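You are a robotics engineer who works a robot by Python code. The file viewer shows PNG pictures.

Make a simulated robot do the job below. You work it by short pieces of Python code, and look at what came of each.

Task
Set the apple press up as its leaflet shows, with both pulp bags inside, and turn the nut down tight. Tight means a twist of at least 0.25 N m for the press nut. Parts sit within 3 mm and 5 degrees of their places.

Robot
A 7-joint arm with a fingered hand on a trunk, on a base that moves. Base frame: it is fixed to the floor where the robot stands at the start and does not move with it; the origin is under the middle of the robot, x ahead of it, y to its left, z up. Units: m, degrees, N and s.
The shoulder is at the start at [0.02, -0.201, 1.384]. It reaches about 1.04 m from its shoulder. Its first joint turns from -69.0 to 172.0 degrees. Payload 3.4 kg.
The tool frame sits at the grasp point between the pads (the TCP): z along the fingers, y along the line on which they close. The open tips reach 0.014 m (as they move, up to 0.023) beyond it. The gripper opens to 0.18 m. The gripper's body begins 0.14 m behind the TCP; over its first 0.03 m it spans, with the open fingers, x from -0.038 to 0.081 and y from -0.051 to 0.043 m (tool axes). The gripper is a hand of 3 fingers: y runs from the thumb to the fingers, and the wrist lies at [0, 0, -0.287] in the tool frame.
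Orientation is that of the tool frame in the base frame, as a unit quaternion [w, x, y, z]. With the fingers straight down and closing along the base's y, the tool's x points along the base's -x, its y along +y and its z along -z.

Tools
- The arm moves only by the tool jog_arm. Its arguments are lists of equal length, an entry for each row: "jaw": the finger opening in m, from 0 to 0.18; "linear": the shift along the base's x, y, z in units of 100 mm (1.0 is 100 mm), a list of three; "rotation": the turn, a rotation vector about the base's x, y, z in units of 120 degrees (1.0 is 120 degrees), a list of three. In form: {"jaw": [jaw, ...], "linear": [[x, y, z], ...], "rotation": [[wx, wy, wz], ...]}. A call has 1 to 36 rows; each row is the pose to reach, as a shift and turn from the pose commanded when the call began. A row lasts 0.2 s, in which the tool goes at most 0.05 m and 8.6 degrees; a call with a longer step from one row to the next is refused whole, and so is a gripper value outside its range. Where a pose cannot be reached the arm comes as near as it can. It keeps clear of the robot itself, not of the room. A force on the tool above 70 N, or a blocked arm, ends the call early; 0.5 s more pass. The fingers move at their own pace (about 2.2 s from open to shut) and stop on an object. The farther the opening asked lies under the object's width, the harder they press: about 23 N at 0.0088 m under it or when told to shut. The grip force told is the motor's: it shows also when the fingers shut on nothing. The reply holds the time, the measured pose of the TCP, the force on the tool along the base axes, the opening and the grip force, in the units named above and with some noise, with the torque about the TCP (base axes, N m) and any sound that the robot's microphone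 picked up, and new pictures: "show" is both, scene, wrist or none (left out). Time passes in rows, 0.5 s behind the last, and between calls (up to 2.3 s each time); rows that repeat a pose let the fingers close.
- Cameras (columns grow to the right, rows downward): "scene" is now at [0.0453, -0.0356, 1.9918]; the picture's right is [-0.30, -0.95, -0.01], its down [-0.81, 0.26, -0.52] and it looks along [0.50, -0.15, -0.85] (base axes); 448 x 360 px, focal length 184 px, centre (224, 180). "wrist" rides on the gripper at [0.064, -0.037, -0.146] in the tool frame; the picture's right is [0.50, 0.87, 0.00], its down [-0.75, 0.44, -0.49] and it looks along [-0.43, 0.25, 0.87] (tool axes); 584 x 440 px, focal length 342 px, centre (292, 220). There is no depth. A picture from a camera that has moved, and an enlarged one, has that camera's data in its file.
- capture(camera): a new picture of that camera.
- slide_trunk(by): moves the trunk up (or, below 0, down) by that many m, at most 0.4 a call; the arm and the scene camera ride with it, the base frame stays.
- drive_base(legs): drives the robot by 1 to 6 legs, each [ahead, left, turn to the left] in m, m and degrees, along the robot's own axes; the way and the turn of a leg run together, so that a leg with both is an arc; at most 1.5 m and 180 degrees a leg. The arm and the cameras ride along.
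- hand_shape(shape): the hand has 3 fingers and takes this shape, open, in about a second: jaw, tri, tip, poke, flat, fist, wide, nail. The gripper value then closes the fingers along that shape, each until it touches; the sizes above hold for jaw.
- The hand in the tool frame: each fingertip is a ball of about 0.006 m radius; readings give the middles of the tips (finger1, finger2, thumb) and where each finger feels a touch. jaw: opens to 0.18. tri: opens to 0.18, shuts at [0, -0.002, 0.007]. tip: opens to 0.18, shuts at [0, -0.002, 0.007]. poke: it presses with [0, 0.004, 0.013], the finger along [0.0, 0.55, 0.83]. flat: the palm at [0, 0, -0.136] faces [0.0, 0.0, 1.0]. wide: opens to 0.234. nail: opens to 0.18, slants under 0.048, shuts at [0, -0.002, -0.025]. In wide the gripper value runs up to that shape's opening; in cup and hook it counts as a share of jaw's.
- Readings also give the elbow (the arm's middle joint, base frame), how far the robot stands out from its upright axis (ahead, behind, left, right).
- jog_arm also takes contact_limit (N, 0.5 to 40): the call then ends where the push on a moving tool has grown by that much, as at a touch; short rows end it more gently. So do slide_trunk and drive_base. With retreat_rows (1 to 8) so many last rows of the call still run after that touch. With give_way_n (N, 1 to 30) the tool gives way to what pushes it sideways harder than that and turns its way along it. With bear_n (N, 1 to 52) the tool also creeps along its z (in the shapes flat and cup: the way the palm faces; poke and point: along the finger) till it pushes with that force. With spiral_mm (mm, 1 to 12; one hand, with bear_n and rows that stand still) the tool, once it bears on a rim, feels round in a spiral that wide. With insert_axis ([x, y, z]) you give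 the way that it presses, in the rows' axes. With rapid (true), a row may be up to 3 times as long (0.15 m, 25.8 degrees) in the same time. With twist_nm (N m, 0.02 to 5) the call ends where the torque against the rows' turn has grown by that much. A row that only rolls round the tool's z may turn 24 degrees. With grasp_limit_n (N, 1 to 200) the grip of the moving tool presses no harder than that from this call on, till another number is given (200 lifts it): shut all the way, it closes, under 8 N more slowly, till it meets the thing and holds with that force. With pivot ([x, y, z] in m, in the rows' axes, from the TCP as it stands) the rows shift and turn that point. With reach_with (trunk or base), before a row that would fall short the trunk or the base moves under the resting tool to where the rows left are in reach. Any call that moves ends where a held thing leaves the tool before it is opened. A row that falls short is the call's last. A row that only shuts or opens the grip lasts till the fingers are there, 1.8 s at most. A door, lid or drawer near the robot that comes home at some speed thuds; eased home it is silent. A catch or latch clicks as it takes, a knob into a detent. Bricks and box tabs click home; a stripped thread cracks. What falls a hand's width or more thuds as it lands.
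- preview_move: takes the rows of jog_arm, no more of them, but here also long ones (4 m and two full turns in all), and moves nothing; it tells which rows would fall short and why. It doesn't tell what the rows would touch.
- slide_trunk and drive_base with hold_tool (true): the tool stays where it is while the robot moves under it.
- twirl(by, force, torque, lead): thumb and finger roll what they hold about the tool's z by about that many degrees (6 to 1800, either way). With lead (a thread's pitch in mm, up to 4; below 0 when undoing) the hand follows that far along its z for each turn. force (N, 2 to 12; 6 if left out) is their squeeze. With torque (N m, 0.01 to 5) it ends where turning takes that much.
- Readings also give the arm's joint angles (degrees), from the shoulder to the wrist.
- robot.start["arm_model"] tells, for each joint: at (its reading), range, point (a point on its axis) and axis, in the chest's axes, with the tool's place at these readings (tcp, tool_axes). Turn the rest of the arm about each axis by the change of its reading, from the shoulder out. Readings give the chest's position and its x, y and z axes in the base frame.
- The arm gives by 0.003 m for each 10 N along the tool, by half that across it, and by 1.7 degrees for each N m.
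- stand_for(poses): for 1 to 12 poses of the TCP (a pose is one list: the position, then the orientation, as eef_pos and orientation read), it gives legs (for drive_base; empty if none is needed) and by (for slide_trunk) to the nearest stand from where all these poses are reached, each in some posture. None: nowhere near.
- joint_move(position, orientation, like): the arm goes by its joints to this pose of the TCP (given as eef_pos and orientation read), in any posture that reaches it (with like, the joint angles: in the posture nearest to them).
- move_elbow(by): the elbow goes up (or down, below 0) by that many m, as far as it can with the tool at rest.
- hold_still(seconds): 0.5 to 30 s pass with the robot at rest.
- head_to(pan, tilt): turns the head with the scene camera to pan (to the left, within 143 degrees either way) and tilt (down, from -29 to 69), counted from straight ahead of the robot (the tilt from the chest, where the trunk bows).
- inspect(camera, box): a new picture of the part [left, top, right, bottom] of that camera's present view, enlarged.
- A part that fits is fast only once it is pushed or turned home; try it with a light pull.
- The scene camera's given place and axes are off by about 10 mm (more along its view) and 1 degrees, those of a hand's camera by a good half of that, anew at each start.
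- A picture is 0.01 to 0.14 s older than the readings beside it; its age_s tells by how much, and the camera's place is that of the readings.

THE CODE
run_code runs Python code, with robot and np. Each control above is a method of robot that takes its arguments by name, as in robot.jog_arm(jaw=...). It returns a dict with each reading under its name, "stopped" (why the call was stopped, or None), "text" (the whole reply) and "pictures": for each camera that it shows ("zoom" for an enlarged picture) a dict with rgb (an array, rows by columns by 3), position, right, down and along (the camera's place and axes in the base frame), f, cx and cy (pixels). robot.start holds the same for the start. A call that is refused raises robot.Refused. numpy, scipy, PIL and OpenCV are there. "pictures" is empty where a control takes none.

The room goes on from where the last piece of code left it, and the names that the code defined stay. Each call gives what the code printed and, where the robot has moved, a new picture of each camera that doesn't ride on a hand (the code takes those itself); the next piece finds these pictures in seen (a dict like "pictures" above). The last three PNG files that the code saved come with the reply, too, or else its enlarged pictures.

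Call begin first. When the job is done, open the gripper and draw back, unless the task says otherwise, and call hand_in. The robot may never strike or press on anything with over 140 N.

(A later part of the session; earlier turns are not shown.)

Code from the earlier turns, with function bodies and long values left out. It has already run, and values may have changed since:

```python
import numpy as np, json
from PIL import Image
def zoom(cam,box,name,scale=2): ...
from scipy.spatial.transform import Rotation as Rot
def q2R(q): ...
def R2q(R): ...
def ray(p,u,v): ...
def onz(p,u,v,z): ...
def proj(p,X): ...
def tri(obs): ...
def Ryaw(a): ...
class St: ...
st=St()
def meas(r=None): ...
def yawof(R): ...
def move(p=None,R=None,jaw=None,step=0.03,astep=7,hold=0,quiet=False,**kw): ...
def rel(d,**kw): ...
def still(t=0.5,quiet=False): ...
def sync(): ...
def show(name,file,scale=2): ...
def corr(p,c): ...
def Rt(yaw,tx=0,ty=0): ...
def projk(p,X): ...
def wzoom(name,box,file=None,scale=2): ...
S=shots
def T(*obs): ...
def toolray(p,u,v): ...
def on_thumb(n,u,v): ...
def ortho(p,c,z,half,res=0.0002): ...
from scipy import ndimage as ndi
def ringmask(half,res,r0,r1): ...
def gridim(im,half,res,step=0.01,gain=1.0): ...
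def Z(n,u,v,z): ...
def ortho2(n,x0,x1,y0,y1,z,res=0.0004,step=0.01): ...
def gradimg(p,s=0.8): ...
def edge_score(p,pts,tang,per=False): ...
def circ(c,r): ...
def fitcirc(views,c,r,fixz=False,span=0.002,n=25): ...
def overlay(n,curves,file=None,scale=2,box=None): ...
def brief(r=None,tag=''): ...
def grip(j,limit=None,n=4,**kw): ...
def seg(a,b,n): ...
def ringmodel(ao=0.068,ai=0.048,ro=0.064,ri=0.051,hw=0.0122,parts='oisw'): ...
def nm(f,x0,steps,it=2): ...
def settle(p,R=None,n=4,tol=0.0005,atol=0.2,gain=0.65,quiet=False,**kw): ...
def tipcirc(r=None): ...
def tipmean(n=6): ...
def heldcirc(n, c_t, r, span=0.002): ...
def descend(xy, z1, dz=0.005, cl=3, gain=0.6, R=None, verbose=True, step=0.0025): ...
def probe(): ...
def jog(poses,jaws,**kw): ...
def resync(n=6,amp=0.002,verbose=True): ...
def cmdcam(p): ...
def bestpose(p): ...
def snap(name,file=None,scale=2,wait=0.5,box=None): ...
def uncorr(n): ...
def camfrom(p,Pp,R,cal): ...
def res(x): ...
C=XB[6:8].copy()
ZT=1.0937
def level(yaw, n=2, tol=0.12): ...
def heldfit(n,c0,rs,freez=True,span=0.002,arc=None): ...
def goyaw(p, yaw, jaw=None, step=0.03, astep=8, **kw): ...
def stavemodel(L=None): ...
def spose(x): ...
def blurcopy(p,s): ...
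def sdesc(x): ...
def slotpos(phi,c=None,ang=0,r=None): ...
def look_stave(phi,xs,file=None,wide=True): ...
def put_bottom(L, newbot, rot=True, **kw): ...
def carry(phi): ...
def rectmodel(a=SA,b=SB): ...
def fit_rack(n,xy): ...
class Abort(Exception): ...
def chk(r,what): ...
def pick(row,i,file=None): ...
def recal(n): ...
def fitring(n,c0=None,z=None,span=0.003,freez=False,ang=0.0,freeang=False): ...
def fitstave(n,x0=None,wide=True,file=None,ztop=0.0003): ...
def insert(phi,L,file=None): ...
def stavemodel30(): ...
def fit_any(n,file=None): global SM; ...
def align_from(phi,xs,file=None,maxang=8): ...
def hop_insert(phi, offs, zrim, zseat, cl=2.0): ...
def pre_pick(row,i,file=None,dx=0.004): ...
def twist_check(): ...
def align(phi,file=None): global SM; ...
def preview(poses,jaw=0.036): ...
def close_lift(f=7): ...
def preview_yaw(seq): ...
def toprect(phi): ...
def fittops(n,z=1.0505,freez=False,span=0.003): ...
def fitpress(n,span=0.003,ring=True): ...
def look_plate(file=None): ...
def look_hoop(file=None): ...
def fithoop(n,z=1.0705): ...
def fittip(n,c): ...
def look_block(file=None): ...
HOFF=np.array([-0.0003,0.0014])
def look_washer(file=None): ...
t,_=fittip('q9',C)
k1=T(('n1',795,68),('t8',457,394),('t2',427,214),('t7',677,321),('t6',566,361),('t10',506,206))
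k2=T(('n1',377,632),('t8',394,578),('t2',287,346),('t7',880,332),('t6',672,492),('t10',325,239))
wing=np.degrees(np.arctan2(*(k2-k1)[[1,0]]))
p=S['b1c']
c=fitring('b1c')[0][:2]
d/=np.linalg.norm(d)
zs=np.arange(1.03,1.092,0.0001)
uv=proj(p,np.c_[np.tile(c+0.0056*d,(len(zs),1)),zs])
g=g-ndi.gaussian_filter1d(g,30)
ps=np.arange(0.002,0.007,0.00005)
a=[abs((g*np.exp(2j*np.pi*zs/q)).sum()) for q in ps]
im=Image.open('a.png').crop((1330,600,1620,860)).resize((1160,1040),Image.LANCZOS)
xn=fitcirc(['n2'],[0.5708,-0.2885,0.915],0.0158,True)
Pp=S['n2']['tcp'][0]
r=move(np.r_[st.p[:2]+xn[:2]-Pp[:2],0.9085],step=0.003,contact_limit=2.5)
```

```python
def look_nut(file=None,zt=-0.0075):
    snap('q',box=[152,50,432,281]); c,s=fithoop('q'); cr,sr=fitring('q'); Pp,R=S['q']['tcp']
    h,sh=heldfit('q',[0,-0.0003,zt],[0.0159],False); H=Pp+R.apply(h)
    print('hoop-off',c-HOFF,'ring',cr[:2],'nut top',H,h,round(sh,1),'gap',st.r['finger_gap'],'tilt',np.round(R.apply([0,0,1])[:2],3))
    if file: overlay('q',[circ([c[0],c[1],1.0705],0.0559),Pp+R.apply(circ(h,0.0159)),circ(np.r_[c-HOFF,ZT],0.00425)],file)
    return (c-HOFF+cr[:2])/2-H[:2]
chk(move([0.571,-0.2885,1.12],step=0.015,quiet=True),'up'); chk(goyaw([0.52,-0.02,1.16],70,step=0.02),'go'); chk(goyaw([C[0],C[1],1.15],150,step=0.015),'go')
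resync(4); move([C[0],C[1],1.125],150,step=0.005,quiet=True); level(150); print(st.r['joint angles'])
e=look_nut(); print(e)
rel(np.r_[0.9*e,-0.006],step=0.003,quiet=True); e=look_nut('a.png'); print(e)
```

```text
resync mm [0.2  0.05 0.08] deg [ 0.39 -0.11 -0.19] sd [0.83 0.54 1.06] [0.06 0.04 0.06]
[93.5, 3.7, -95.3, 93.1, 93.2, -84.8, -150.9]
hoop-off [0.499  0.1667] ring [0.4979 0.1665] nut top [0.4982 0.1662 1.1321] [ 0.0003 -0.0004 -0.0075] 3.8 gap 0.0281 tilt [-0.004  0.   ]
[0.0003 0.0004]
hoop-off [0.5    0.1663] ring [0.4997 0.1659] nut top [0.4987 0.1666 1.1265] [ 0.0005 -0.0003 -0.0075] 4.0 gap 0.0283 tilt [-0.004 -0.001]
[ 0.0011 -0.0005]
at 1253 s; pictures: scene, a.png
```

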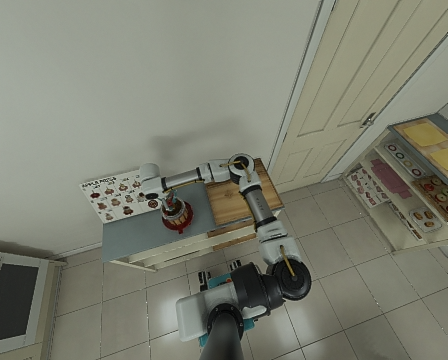

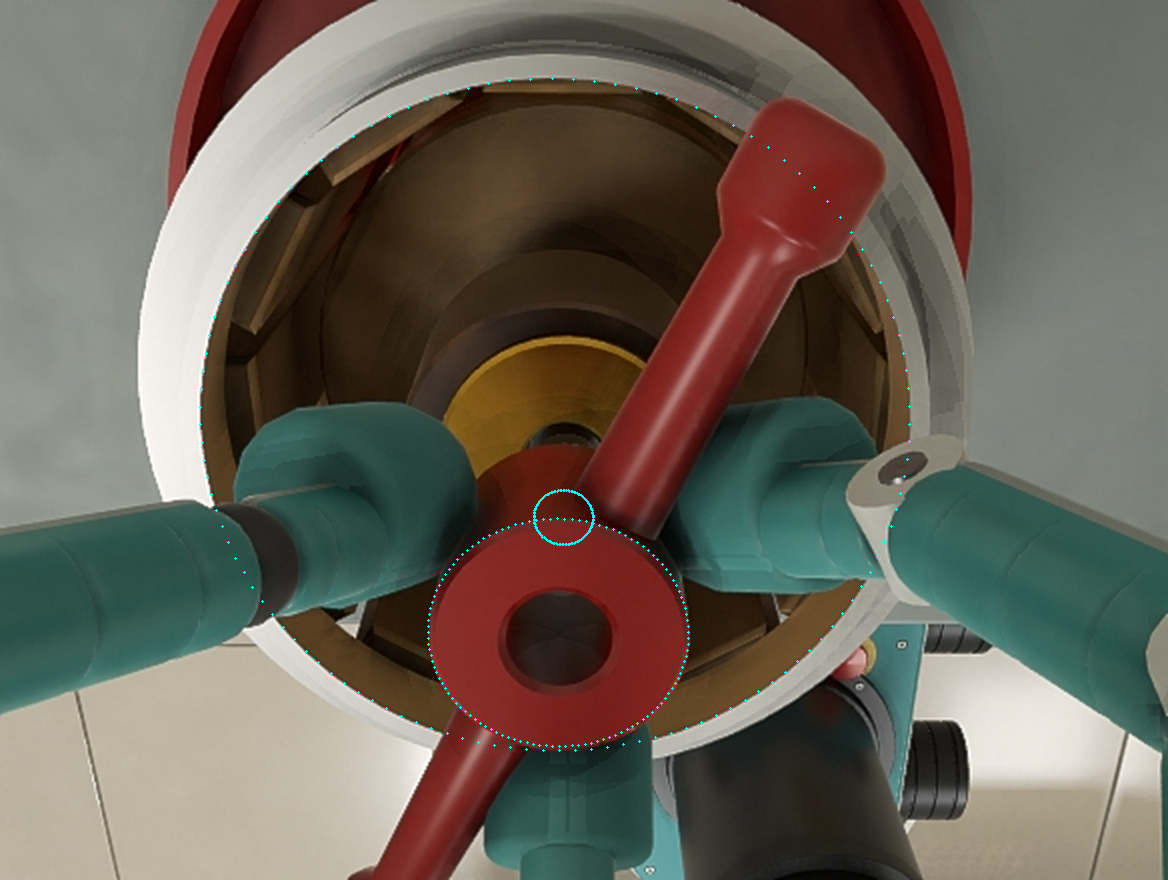

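```python
rel([0.0005,-0.0002,-0.002],quiet=True)
r=move(np.r_[st.p[:2],1.096],step=0.001,contact_limit=3); still(); e=look_nut('a.png'); print(e)
```

```text
p [0.4988 0.1674 1.1124] yaw 149.9 z [-0.004 -0.001] F [2.6, 1.0, -2.2] T [0.04, -0.08, 0.01] gap 0.0285 g 12.0 | stop: stopped in row 7: the force on the tool changed by as much a
     touch: [[0.0112, 0.0092, 0.0072], [-0.0135, 0.0098, 0.0063], [-0.0003, -0.0161, 0.0066]]
 p [0.4987 0.1674 1.1124] yaw 149.9 z [-0.002 -0.001] F [1.68, -0.02, -2.24] T [-0.01, -0.06, 0.0] gap 0.0284 g 12.0 | stop: 
     touch: [[0.0118, 0.0094, 0.0072], [-0.0127, 0.0077, 0.0058], [-0.0012, -0.0159, 0.0057]]
hoop-off [0.4988 0.1662] ring [0.4983 0.166 ] nut top [0.4992 0.1661 1.1197] [ 0.0005 -0.0004 -0.0075] 4.4 gap 0.0284 tilt [-0.002 -0.002]
[-0.0007 -0.0001]
at 1257 s; pictures: scene, a.png
```

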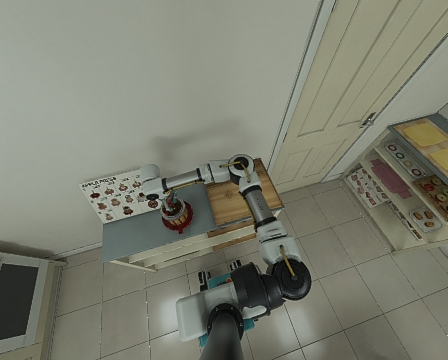

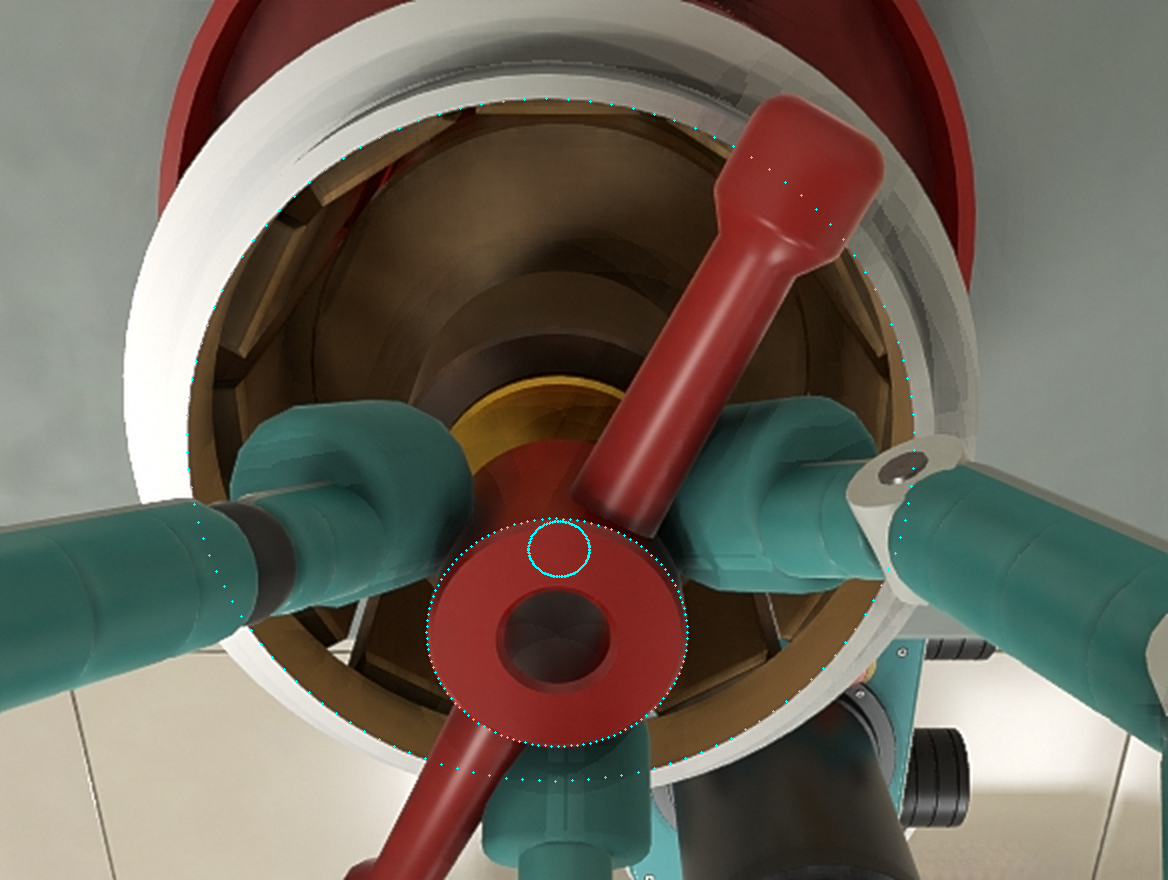

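```python
rel([0.0004,0,0],quiet=True); still()
r=rel([0,0,-0.008],step=0.0007,contact_limit=3.5); still()
```

```text
p [0.4989 0.1677 1.1124] yaw 149.9 z [-0.004 -0.001] F [1.6, -0.72, -3.11] T [-0.02, -0.03, 0.02] gap 0.0284 g 12.4 | stop: 
     touch: [[0.0118, 0.0092, 0.0072], [-0.0122, 0.0086, 0.0057], [-0.0014, -0.0151, 0.0068]]
 p [0.4988 0.1674 1.1123] yaw 149.9 z [-0.004 -0.001] F [2.4, 0.4, -1.3] T [-0.01, -0.09, 0.02] gap 0.0278 g 12.3 | stop: stopped in row 6: the force on the tool changed by as much a
     touch: [[0.0112, 0.0083, 0.0067], [-0.0137, 0.0075, 0.0063], [-0.0017, -0.0162, 0.0073]]
 p [0.4988 0.1673 1.1122] yaw 150.0 z [-0.002  0.001] F [1.83, -0.07, -0.95] T [-0.04, 0.0, 0.01] gap 0.0283 g 11.9 | stop: 
     touch: [[0.012, 0.0085, 0.007], [-0.0141, 0.0083, 0.006], [-0.0016, -0.0162, 0.0067]]
at 1260 s; pictures: scene
```

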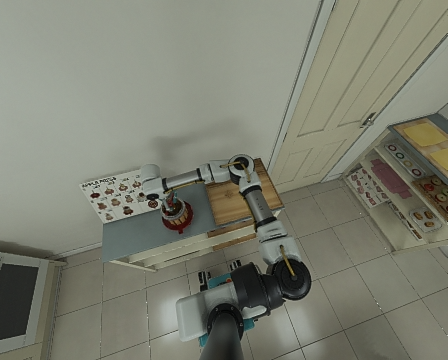

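```python
PITCH=0.004
def turn(deg,twist=0.2,astep=8,fz=0.5,fb=True):
    # deg<0: clockwise from above
    F=np.array(st.r.get('mean force',st.r['contact_force'])); d=np.clip(np.r_[0.00012*F[:2],0.0002*(F[2]-fz)],-0.0008,0.0008)*fb
    n=int(np.ceil(abs(deg)/astep)); p0,R0=st.p.copy(),st.R
    poses=[(p0+(d+[0,0,PITCH*deg/360])*i/n,Rot.from_euler('z',deg*i/n,degrees=True)*R0) for i in range(1,n+1)]
    r=jog(poses,[st.jaw]*n,twist_nm=twist); stop=r['stopped']; y0=st.yaw
    if stop: print('   ',r['text'].split('\n')[-1][:300],r['torque'])
    snd=[l for l in r['text'].split('\n') if 'sound' in l.lower() or 'click' in l.lower()]
    r=still(0.5,True); y=yawof(meas()[1]); st.yaw=y+360*round((y0+(deg if not stop else deg/2)-y)/360)
    print('yaw %.1f z %.4f cmdz %.4f'%(st.yaw,r['eef_pos'][2],st.p[2]),'F',r['mean force'],'T',r['torque'],'gap',r['finger_gap'],'g',r['grasp_force'],snd)
    return stop
st.yaw=150
for i in range(3):
    if turn(-40): break
snap('q','a.png',box=[152,50,432,281])
```

```text
yaw 109.8 z 1.1109 cmdz 1.1116 F [-0.7, -0.89, -0.21] T [0.0, 0.01, 0.02] gap 0.0284 g 12.2 []
yaw 69.9 z 1.1114 cmdz 1.1110 F [-0.66, 0.26, -0.3] T [-0.01, -0.01, 0.05] gap 0.0284 g 11.9 []
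yaw 30.2 z 1.1110 cmdz 1.1104 F [-1.97, -0.65, -0.06] T [-0.02, 0.0, 0.04] gap 0.0284 g 11.7 []
at 1267 s; pictures: scene, a.png
```

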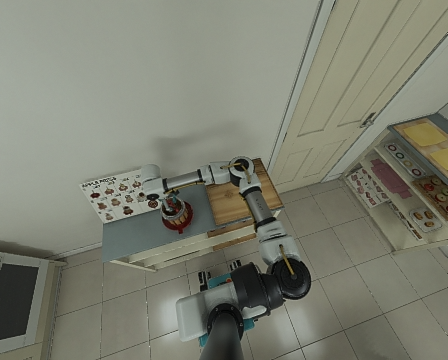

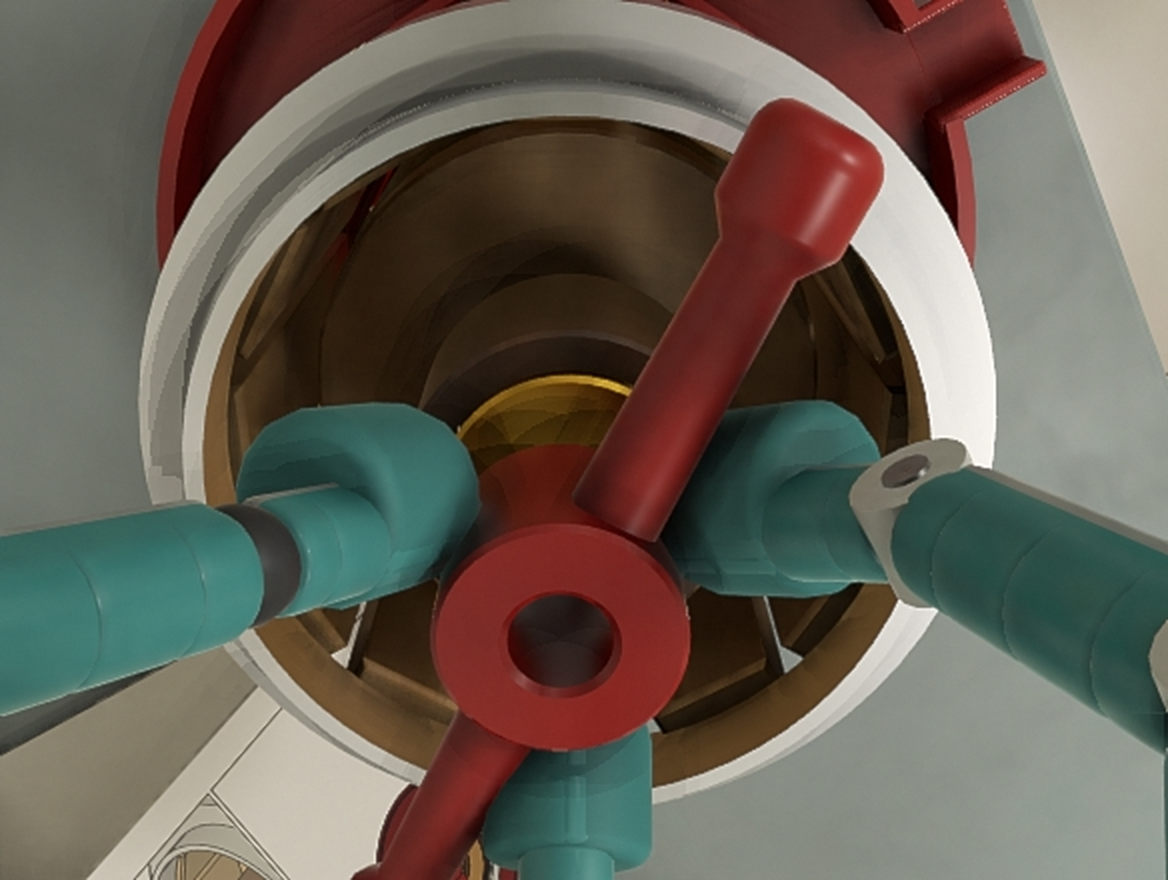

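```python
for i in range(4):
    if turn(-45): break
print(st.r['joint angles'])
z0=st.p[2]; r=rel([0,0,0.002],step=0.0005,contact_limit=4); still(); move(np.r_[st.p[:2],z0],quiet=True); still()
snap('q','a.png',box=[152,50,432,281]); print(heldfit('q',[0,0,-0.0075],[0.0159]),S['q']['tcp'][0])
```

```text
yaw -15.2 z 1.1098 cmdz 1.1096 F [-3.74, 0.35, 0.66] T [0.0, 0.04, 0.08] gap 0.029 g 12.1 []
yaw -60.5 z 1.1089 cmdz 1.1092 F [-1.72, 3.25, -0.39] T [0.05, -0.02, 0.03] gap 0.0289 g 12.3 []
yaw -105.1 z 1.1075 cmdz 1.1085 F [-0.42, 2.4, -0.6] T [-0.02, 0.04, 0.09] gap 0.0293 g 12.1 []
yaw -150.1 z 1.1070 cmdz 1.1078 F [2.55, 0.86, -0.96] T [0.03, -0.01, 0.05] gap 0.0294 g 11.4 []
[96.2, 3.1, -101.0, 93.3, 95.3, -78.8, 149.2]
 p [0.4996 0.1669 1.1072] yaw -150.1 z [0.    0.006] F [1.2, 2.5, -3.0] T [0.03, -0.02, 0.0] gap 0.0289 g 11.8 | stop: 
     touch: [[0.0115, 0.0092, 0.0069], [-0.0143, 0.0079, 0.0061], [-0.0012, -0.0156, 0.0071]]
 p [0.4996 0.1669 1.1072] yaw -150.1 z [0.    0.006] F [1.95, 1.52, -2.0] T [0.03, -0.01, -0.01] gap 0.0289 g 11.5 | stop: 
     touch: [[0.0117, 0.0091, 0.0076], [-0.0143, 0.008, 0.0061], [-0.0015, -0.0157, 0.006]]
 p [0.5002 0.1672 1.1087] yaw -150.1 z [0.    0.006] F [1.67, 1.69, 1.6] T [0.02, -0.01, 0.06] gap 0.0293 g 11.8 | stop: 
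     touch: [[0.0124, 0.0093, 0.0073], [-0.0141, 0.0075, 0.0061], [-0.0011, -0.0148, 0.0061]]
(array([ 0.0004, -0.0005, -0.0087]), np.float64(4.066986323036315)) [0.4992 0.1662 1.1081]
at 1281 s; pictures: scene, a.png
```

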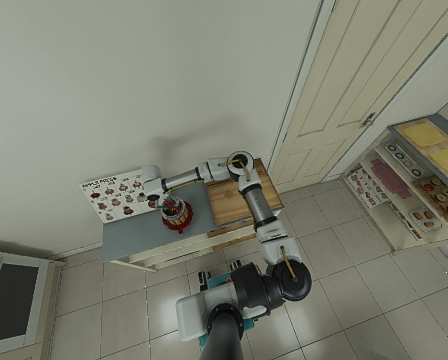

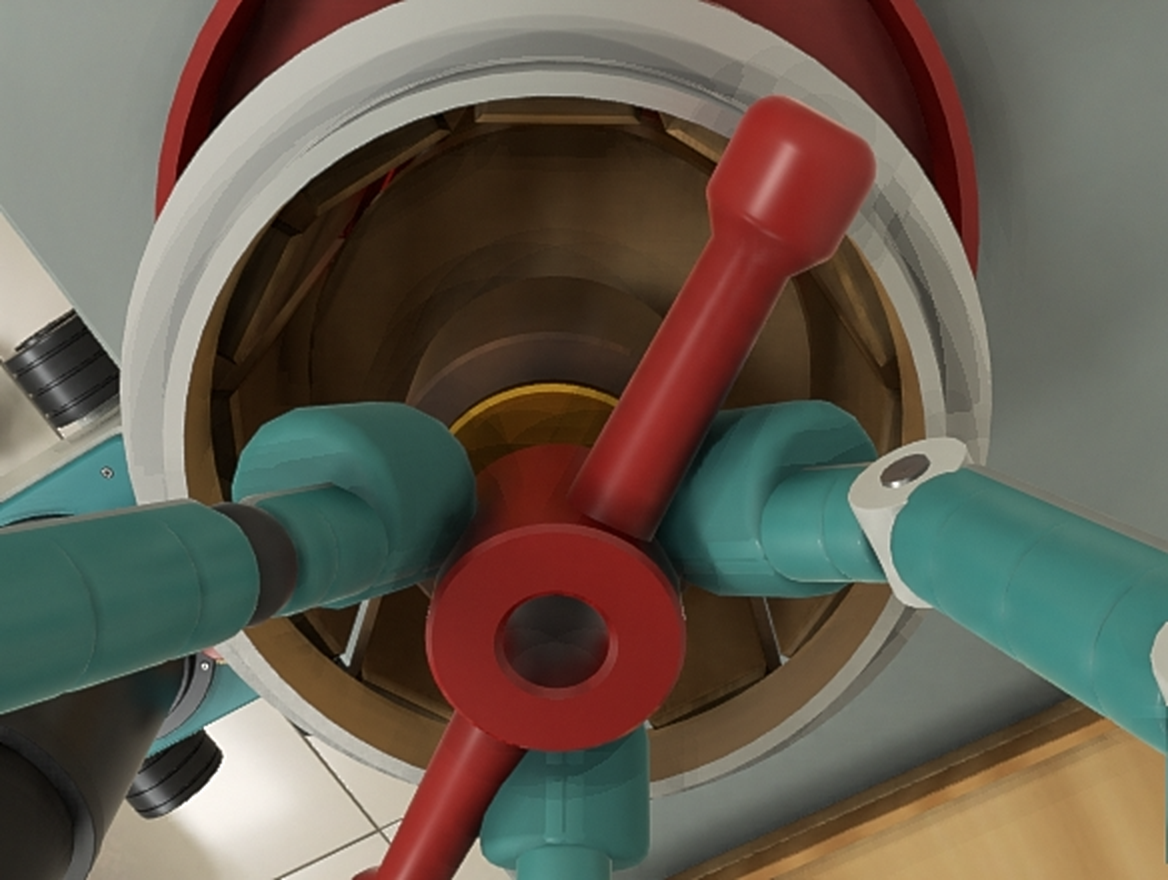

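```python
def wingmodel(az,c,ztop):
    E=[seg([0.022,s*0.0052,0],[0.05,s*0.0045,0],14) for s in(1,-1)]+[seg([0.054,s*0.0072,0],[0.062,s*0.0072,0],6) for s in(1,-1)]+[seg([0.0655,-0.004,0],[0.0655,0.004,0],5)]
    p_=np.vstack([e[0] for e in E]);t_=np.vstack([e[1] for e in E]); out=[];tt=[]
    for a in(az,az+180):
        Rz=Rot.from_euler('z',a,degrees=True); out.append(Rz.apply(p_)+[c[0],c[1],ztop-0.006]); tt.append(Rz.apply(t_))
    return np.vstack(out),np.vstack(tt)
def find_nut(ztop,file=None,az0=None):
    snap('q',box=[142,70,442,296]); c,s=fithoop('q'); c=c-HOFF; Pp,R=S['q']['tcp']
    x=fitcirc(['q'],[c[0],c[1],ztop],0.0159,True,span=0.001)
    azs=np.arange(0,180,0.5) if az0 is None else az0+np.arange(-25,25,0.5)
    sc=[edge_score(blurcopy(S['q'],1.5),*wingmodel(a,x,ztop)) for a in azs]; az=azs[int(np.argmax(sc))]
    print('axis',c,'nut',x,'wing az',az,'score %.1f'%max(sc),'tcp',Pp)
    if file: overlay('q',[circ(x[:3],x[3]),wingmodel(az,x,ztop)[0]],file)
    return az,(c+x[:2])/2,Pp
def regrip(newyaw=150,file=None,f=12):
    zg=st.p[2]; az0=st.yaw
    move(jaw=0.052,hold=2,quiet=True); chk(move(np.r_[st.p[:2],zg+0.032],step=0.005,contact_limit=3,quiet=True),'lift')
    chk(goyaw([C[0]+0.0005,C[1]+0.0003,zg+0.032],newyaw,astep=8.4),'wind'); level(newyaw,n=1)
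    az,c,Pp=find_nut(zg+0.0075,file,az0)
    d=((az-newyaw+30)%60)-30
    if abs(d)>12: raise Abort('wings elsewhere %.1f'%d)
    move(np.r_[st.p[:2]+0.8*(c-Pp[:2]),st.p[2]],Rot.from_euler('z',d,degrees=True)*st.R,quiet=True); st.yaw=newyaw+d
    chk(move(np.r_[st.p[:2],zg],step=0.004,contact_limit=2.5,quiet=True),'lower')
    r=jog([(st.p,st.R)]*4,[0.0]*4,grasp_limit_n=f); still()
regrip(150,'a.png')
for i in range(6):
    if turn(-50): break
snap('q','b.png',box=[152,50,432,281])
```

```text
axis [0.4996 0.1668] nut [0.4993 0.1666 1.1153 0.016 ] wing az -145.59326793425473 score 3.4 tcp [0.4985 0.1668 1.139 ]
 p [0.4989 0.1663 1.1073] yaw 154.3 z [-0.    -0.002] F [0.49, 0.29, -0.09] T [-0.01, 0.01, 0.02] gap 0.0282 g 11.9 | stop: 
     touch: [[0.0126, 0.0079, 0.0071], [-0.0139, 0.0068, 0.0057], [0.0001, -0.0163, 0.0055]]
yaw 104.7 z 1.1053 cmdz 1.1071 F [-2.2, -0.48, 0.04] T [-0.01, 0.06, 0.05] gap 0.0273 g 12.0 []
yaw 54.5 z 1.1056 cmdz 1.1065 F [-1.83, 2.16, 0.08] T [-0.04, 0.03, 0.01] gap 0.0271 g 12.2 []
yaw 4.4 z 1.1053 cmdz 1.1058 F [-1.81, 2.33, -0.04] T [0.04, 0.03, 0.03] gap 0.0271 g 11.8 []
yaw -45.4 z 1.1041 cmdz 1.1051 F [-0.81, 1.34, 0.13] T [0.03, -0.01, 0.05] gap 0.0279 g 11.6 []
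yaw -95.4 z 1.1048 cmdz 1.1045 F [1.7, -0.24, 0.03] T [0.03, -0.06, 0.03] gap 0.0276 g 12.2 []
yaw -145.7 z 1.1033 cmdz 1.1039 F [1.94, -2.0, 0.11] T [-0.03, -0.04, 0.05] gap 0.0282 g 11.9 []
at 1318 s; pictures: scene, a.png, b.png
```

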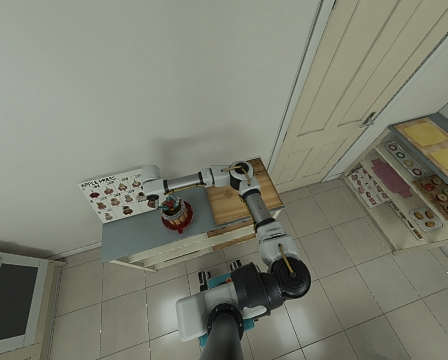

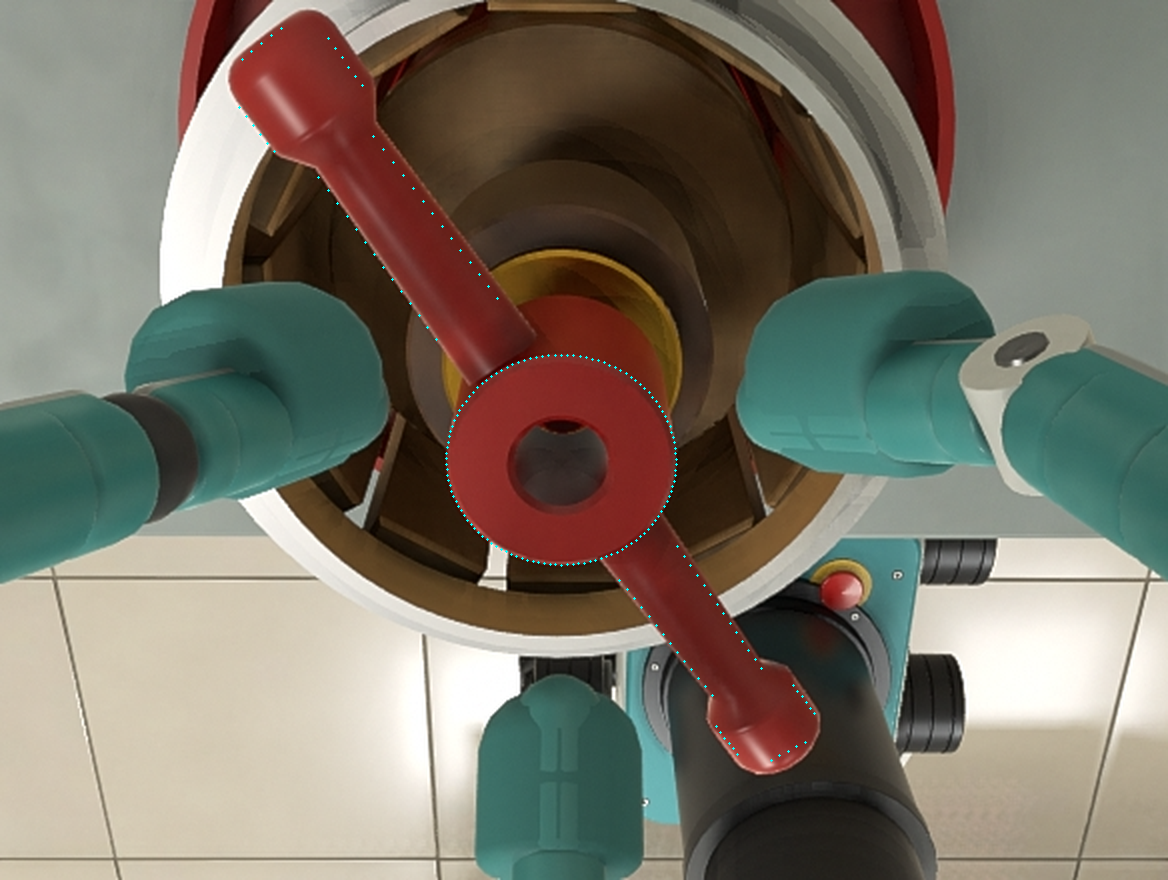

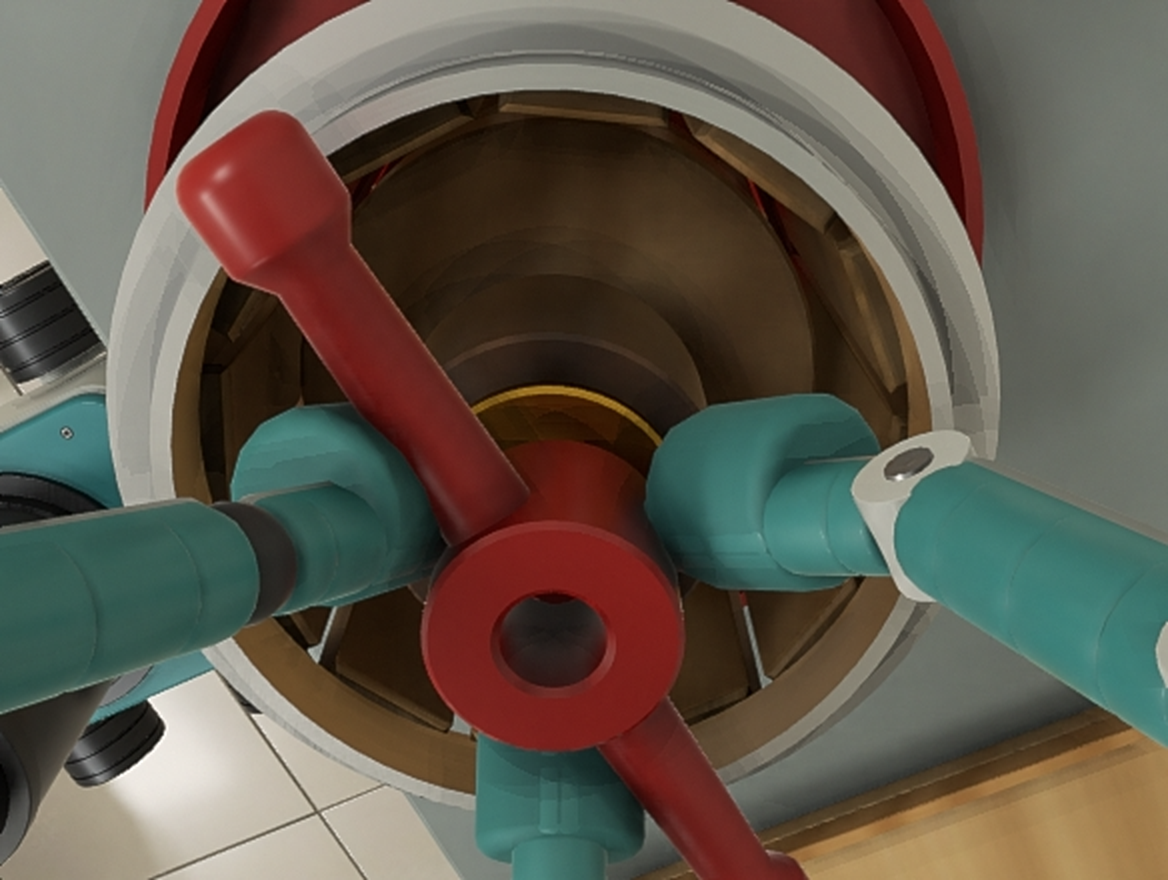

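```python
stop=None
for k in range(2):
    regrip(150,'a.png')
    for i in range(6):
        stop=turn(-50,twist=0.15,astep=6)
        if stop: break
    if stop: break
snap('q','b.png',box=[152,50,432,281])
```

```text
axis [0.4986 0.1661] nut [0.4981 0.166  1.1114 0.0162] wing az -133.2019122210121 score 1.5 tcp [0.4975 0.1658 1.1358]
Traceback (most recent call last):
  File "code105", line 4, in <module>
    regrip(150,'a.png')
    ~~~~~~^^^^^^^^^^^^^
  File "code104", line 22, in regrip
    if abs(d)>12: raise Abort('wings elsewhere %.1f'%d)
                  ^^^^^^^^^^^^^^^^^^^^^^^^^^^^^^^^^^^^^
Abort: wings elsewhere 16.8
at 1332 s; pictures: scene, a.png
```

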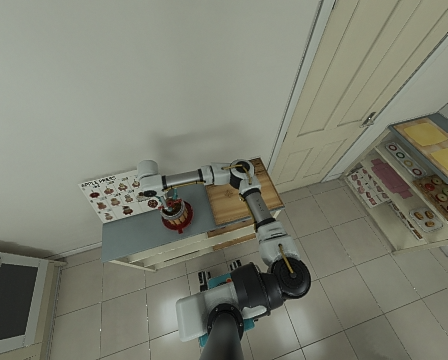

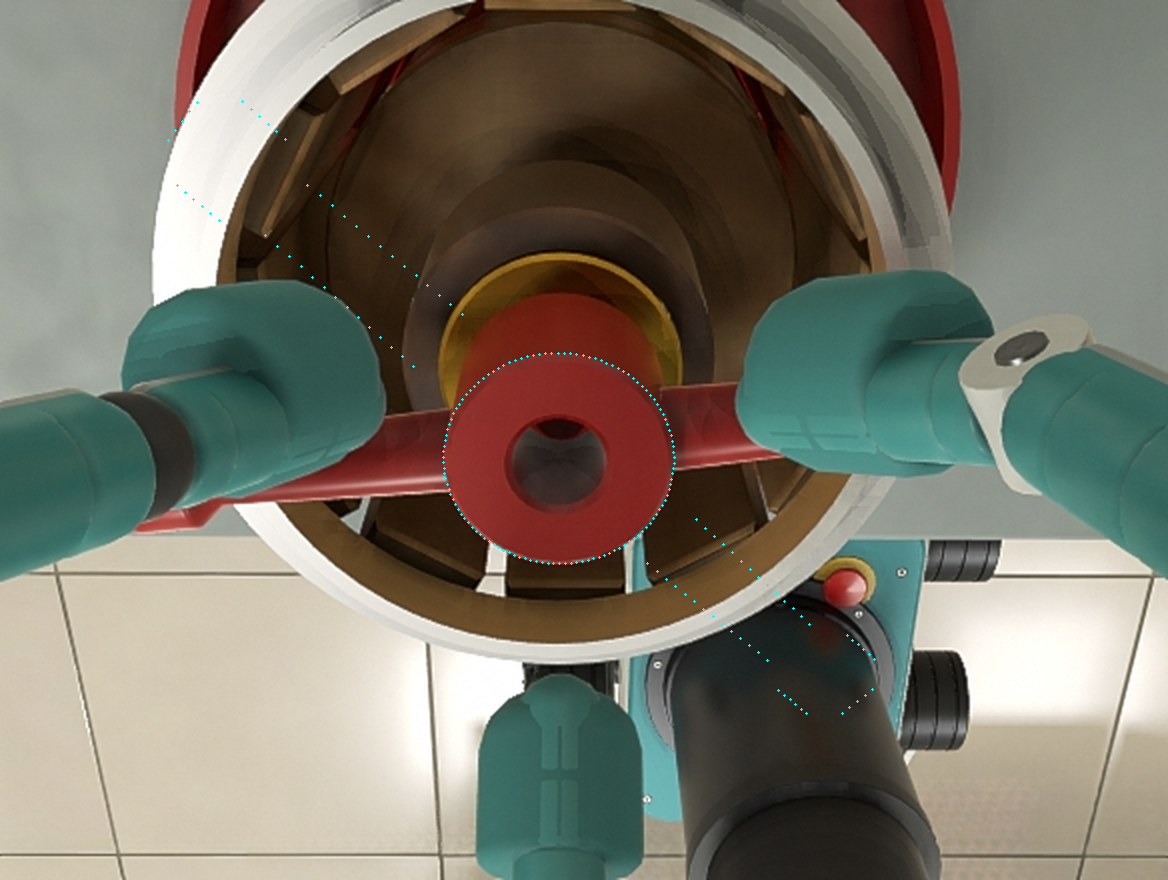

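```python
print(st.p, st.yaw, st.jaw)
print(find_nut(1.1114,'a.png',az0=-86))
```

```text
[0.4988 0.1664 1.1359] 150 0.052
axis [0.4986 0.1661] nut [0.4981 0.166  1.1114 0.0162] wing az -84.0 score 1.6 tcp [0.4975 0.1658 1.1358]
(np.float64(-84.0), array([0.4983, 0.1661]), array([0.4975, 0.1658, 1.1358]))
at 1332 s; pictures: scene, a.png
```

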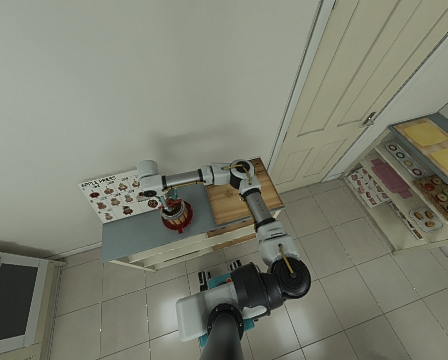

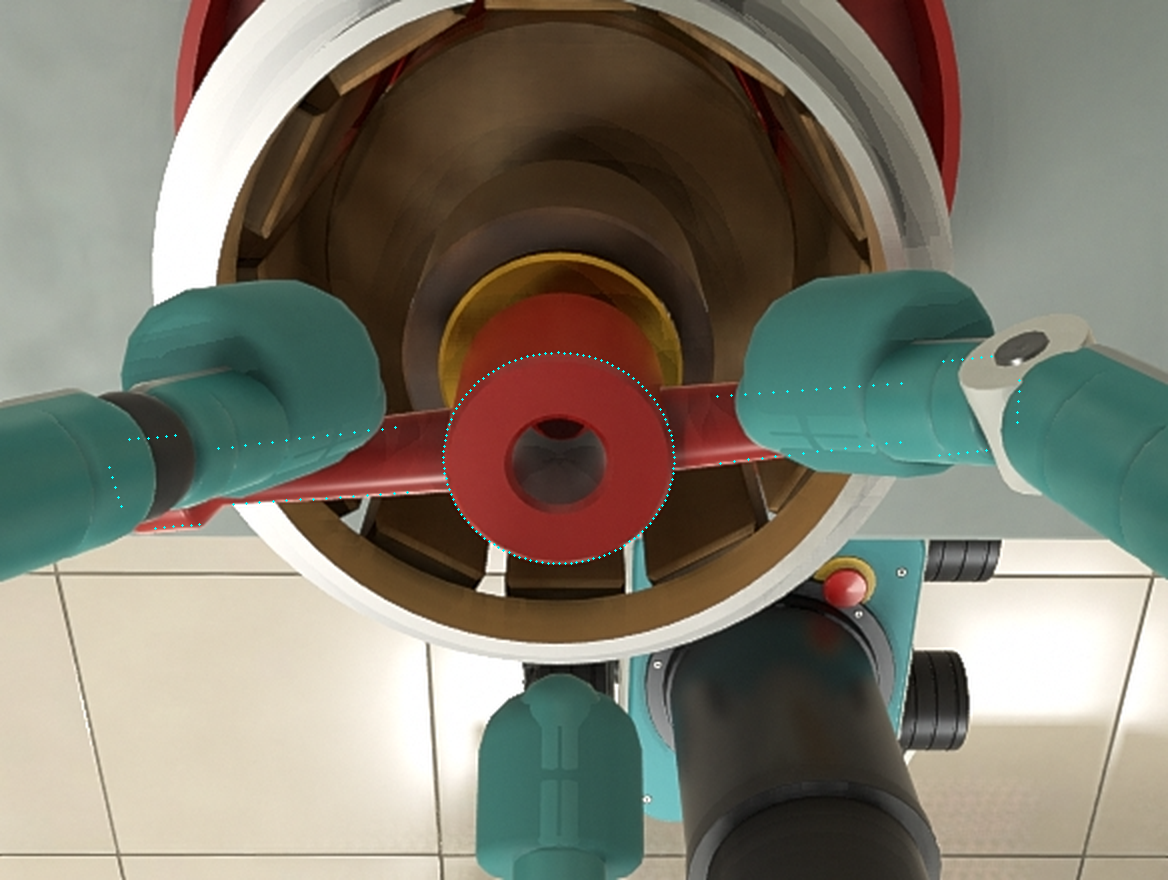

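```python
def take(zg,newyaw,az0,file=None,f=12):
    az,c,Pp=find_nut(zg+0.0075,file,az0)
    d=((az-newyaw+30)%60)-30
    if abs(d)>14: raise Abort('wings elsewhere %.1f'%d)
    move(np.r_[st.p[:2]+0.8*(c-Pp[:2]),st.p[2]],Rot.from_euler('z',d,degrees=True)*st.R,quiet=True); st.yaw=newyaw+d
    st.woff=az-st.yaw
    chk(move(np.r_[st.p[:2],zg],step=0.004,contact_limit=2.5,quiet=True),'lower')
    r=jog([(st.p,st.R)]*4,[0.0]*4,grasp_limit_n=f); still()
def regrip(file=None,f=12):
    zg=st.p[2]; az0=st.yaw+st.woff
    newyaw=st.yaw+60*np.floor((165-st.yaw)/60)
    move(jaw=0.052,hold=2,quiet=True); chk(move(np.r_[st.p[:2],zg+0.032],step=0.005,contact_limit=3,quiet=True),'lift')
    chk(goyaw([C[0]+0.0005,C[1]+0.0003,zg+0.032],newyaw,astep=8.4),'wind'); level(newyaw,n=1)
    take(zg,newyaw,az0,file,f)
take(1.1039,150,-84,'a.png')
print(st.yaw,st.woff,st.p)
snap('g','b.png')
```

```text
axis [0.4986 0.1662] nut [0.4981 0.166  1.1114 0.0162] wing az -84.0 score 1.6 tcp [0.4975 0.1658 1.1358]
 p [0.5002 0.1658 1.1045] yaw 156.1 z [ 0.002 -0.   ] F [-1.41, 0.15, 0.22] T [-0.01, -0.03, 0.02] gap 0.0279 g 11.7 | stop: 
     touch: [[0.0126, 0.0067, 0.0072], [-0.0143, 0.0078, 0.0062], [-0.0006, -0.0144, 0.0061]]
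156.0 -240.0 [0.4995 0.1666 1.1039]
at 1339 s; pictures: scene, a.png, b.png
```

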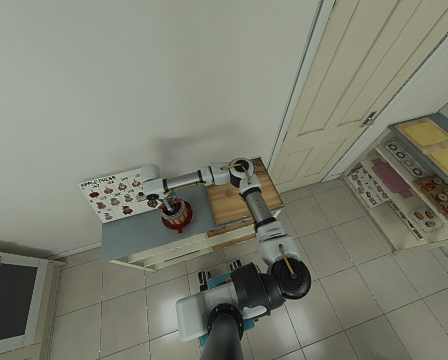

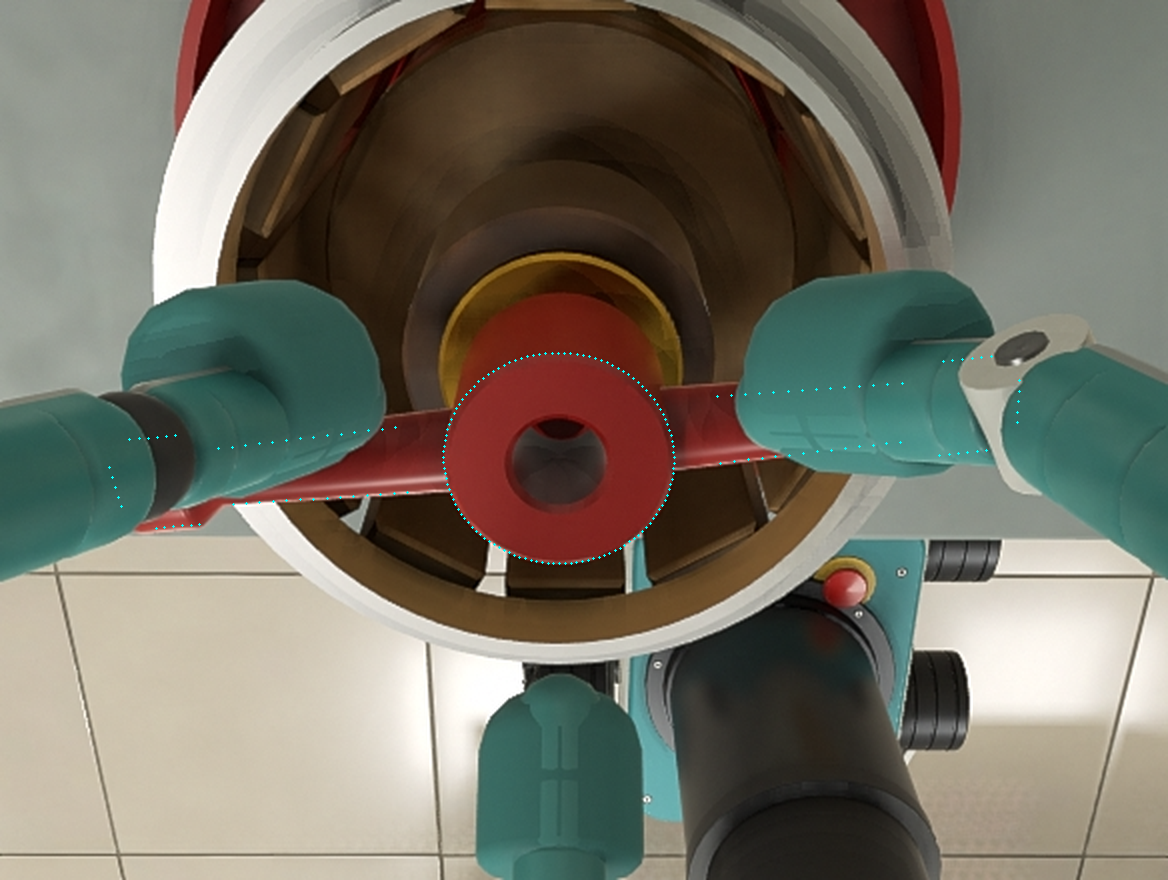

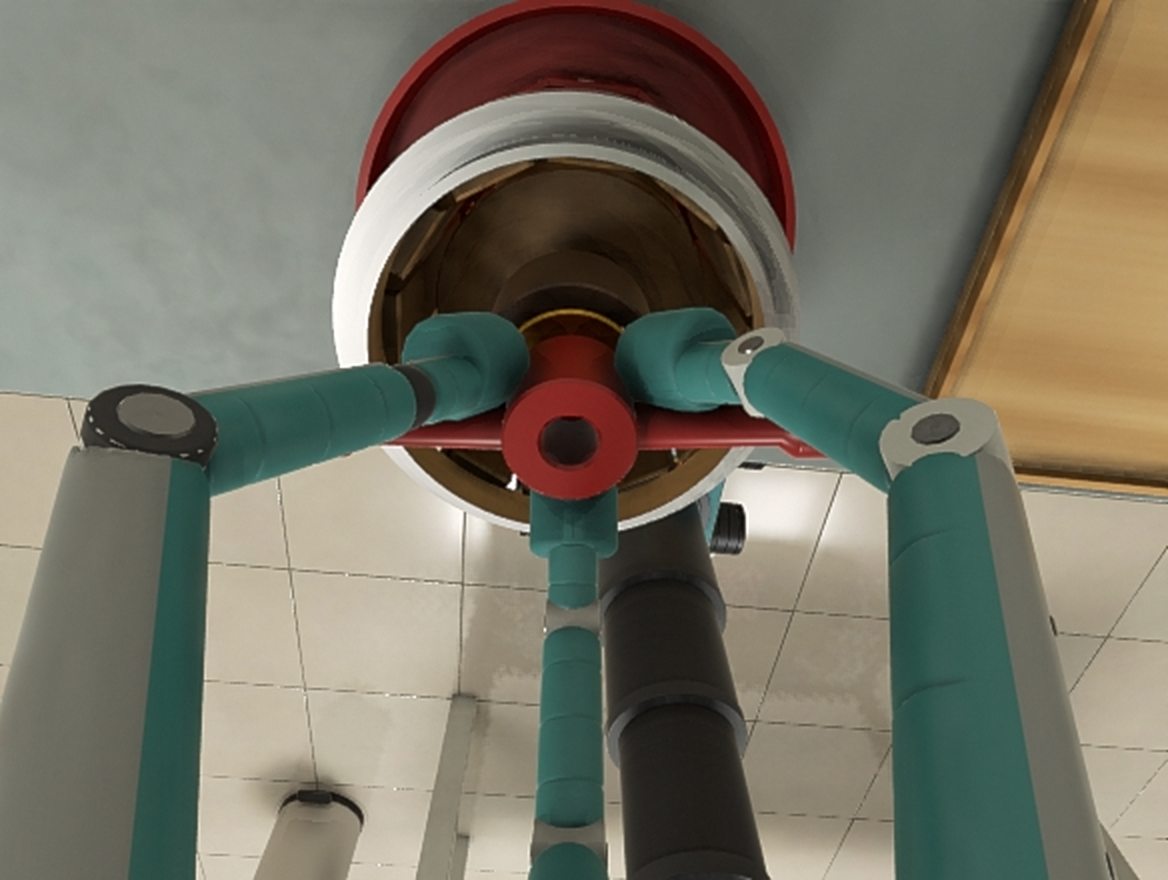

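```python
for i in range(6):
    s=turn(-50,twist=0.15,astep=6)
    if s: print('stop',s); break
snap('g','b.png')
```

```text
yaw 106.1 z 1.1041 cmdz 1.1032 F [-0.18, -1.68, -0.03] T [-0.02, 0.01, 0.09] gap 0.0275 g 11.4 []
yaw 55.9 z 1.1028 cmdz 1.1026 F [-1.91, -1.42, -0.17] T [-0.04, 0.04, 0.01] gap 0.0274 g 11.2 []
yaw 6.2 z 1.1014 cmdz 1.1019 F [-2.32, -1.0, -0.15] T [-0.02, -0.01, 0.03] gap 0.0275 g 11.8 []
yaw -43.7 z 1.1009 cmdz 1.1012 F [1.16, 1.54, 0.31] T [-0.01, -0.02, 0.01] gap 0.0273 g 12.7 []
yaw -93.6 z 1.0995 cmdz 1.1006 F [0.06, 1.27, -0.26] T [0.02, -0.02, 0.01] gap 0.0273 g 12.2 []
yaw -144.0 z 1.0987 cmdz 1.0999 F [-0.58, 1.55, 0.27] T [-0.03, 0.05, 0.05] gap 0.0272 g 11.8 []
at 1356 s; pictures: scene, b.png
```

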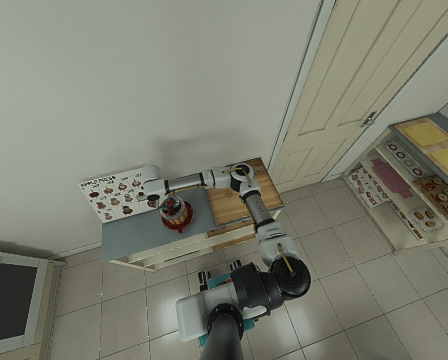

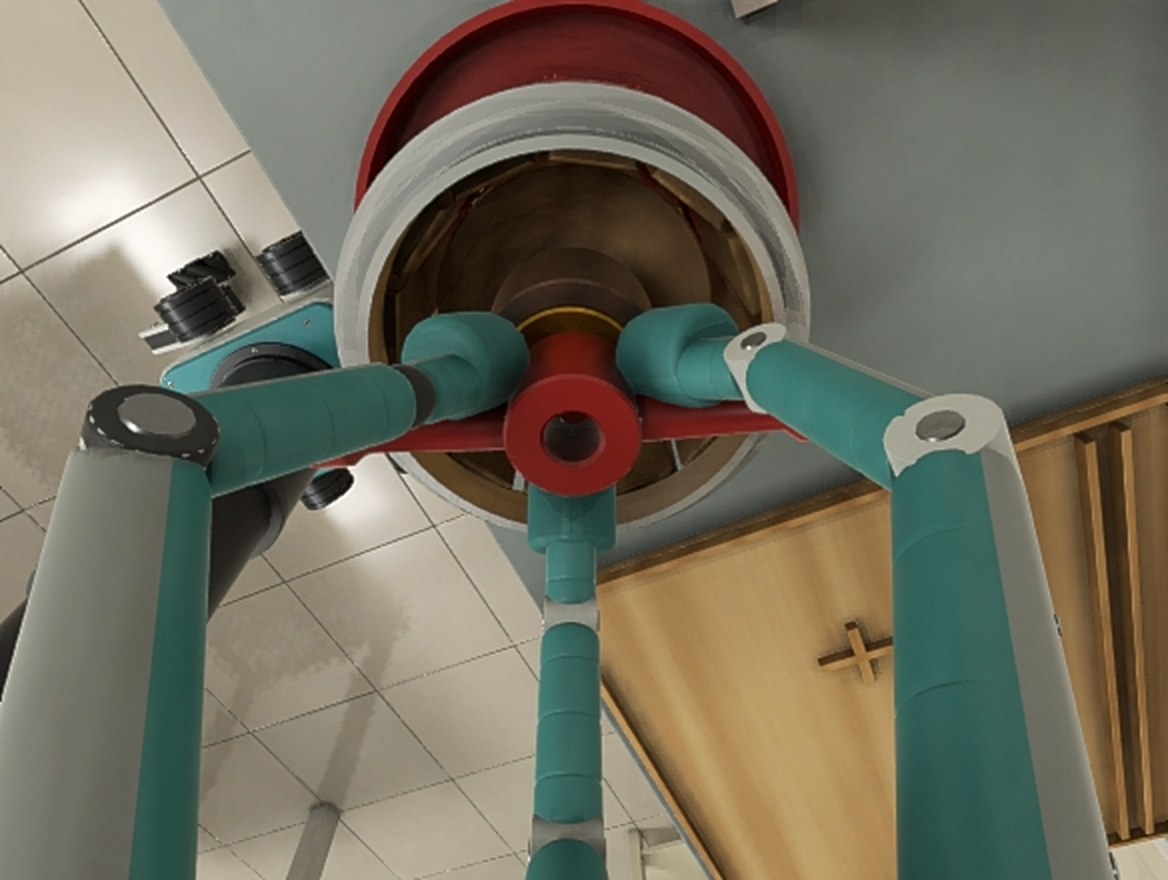

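```python
regrip('a.png'); print(st.yaw,st.woff,st.p)
snap('g','b.png')
```

```text
axis [0.4992 0.1664] nut [0.4984 0.1661 1.1074 0.0162] wing az -380.4999435236011 score 3.4 tcp [0.4979 0.1665 1.1317]
 p [0.501  0.1662 1.0994] yaw 159.4 z [ 0.001 -0.004] F [0.47, 0.75, -0.16] T [0.03, 0.02, -0.04] gap 0.027 g 11.4 | stop: 
     touch: [[0.0117, 0.0079, 0.0071], [-0.0139, 0.0083, 0.0068], [-0.001, -0.0144, 0.0068]]
159.50005647639892 -540.0 [0.4996 0.1662 1.0999]
at 1377 s; pictures: scene, a.png, b.png
```

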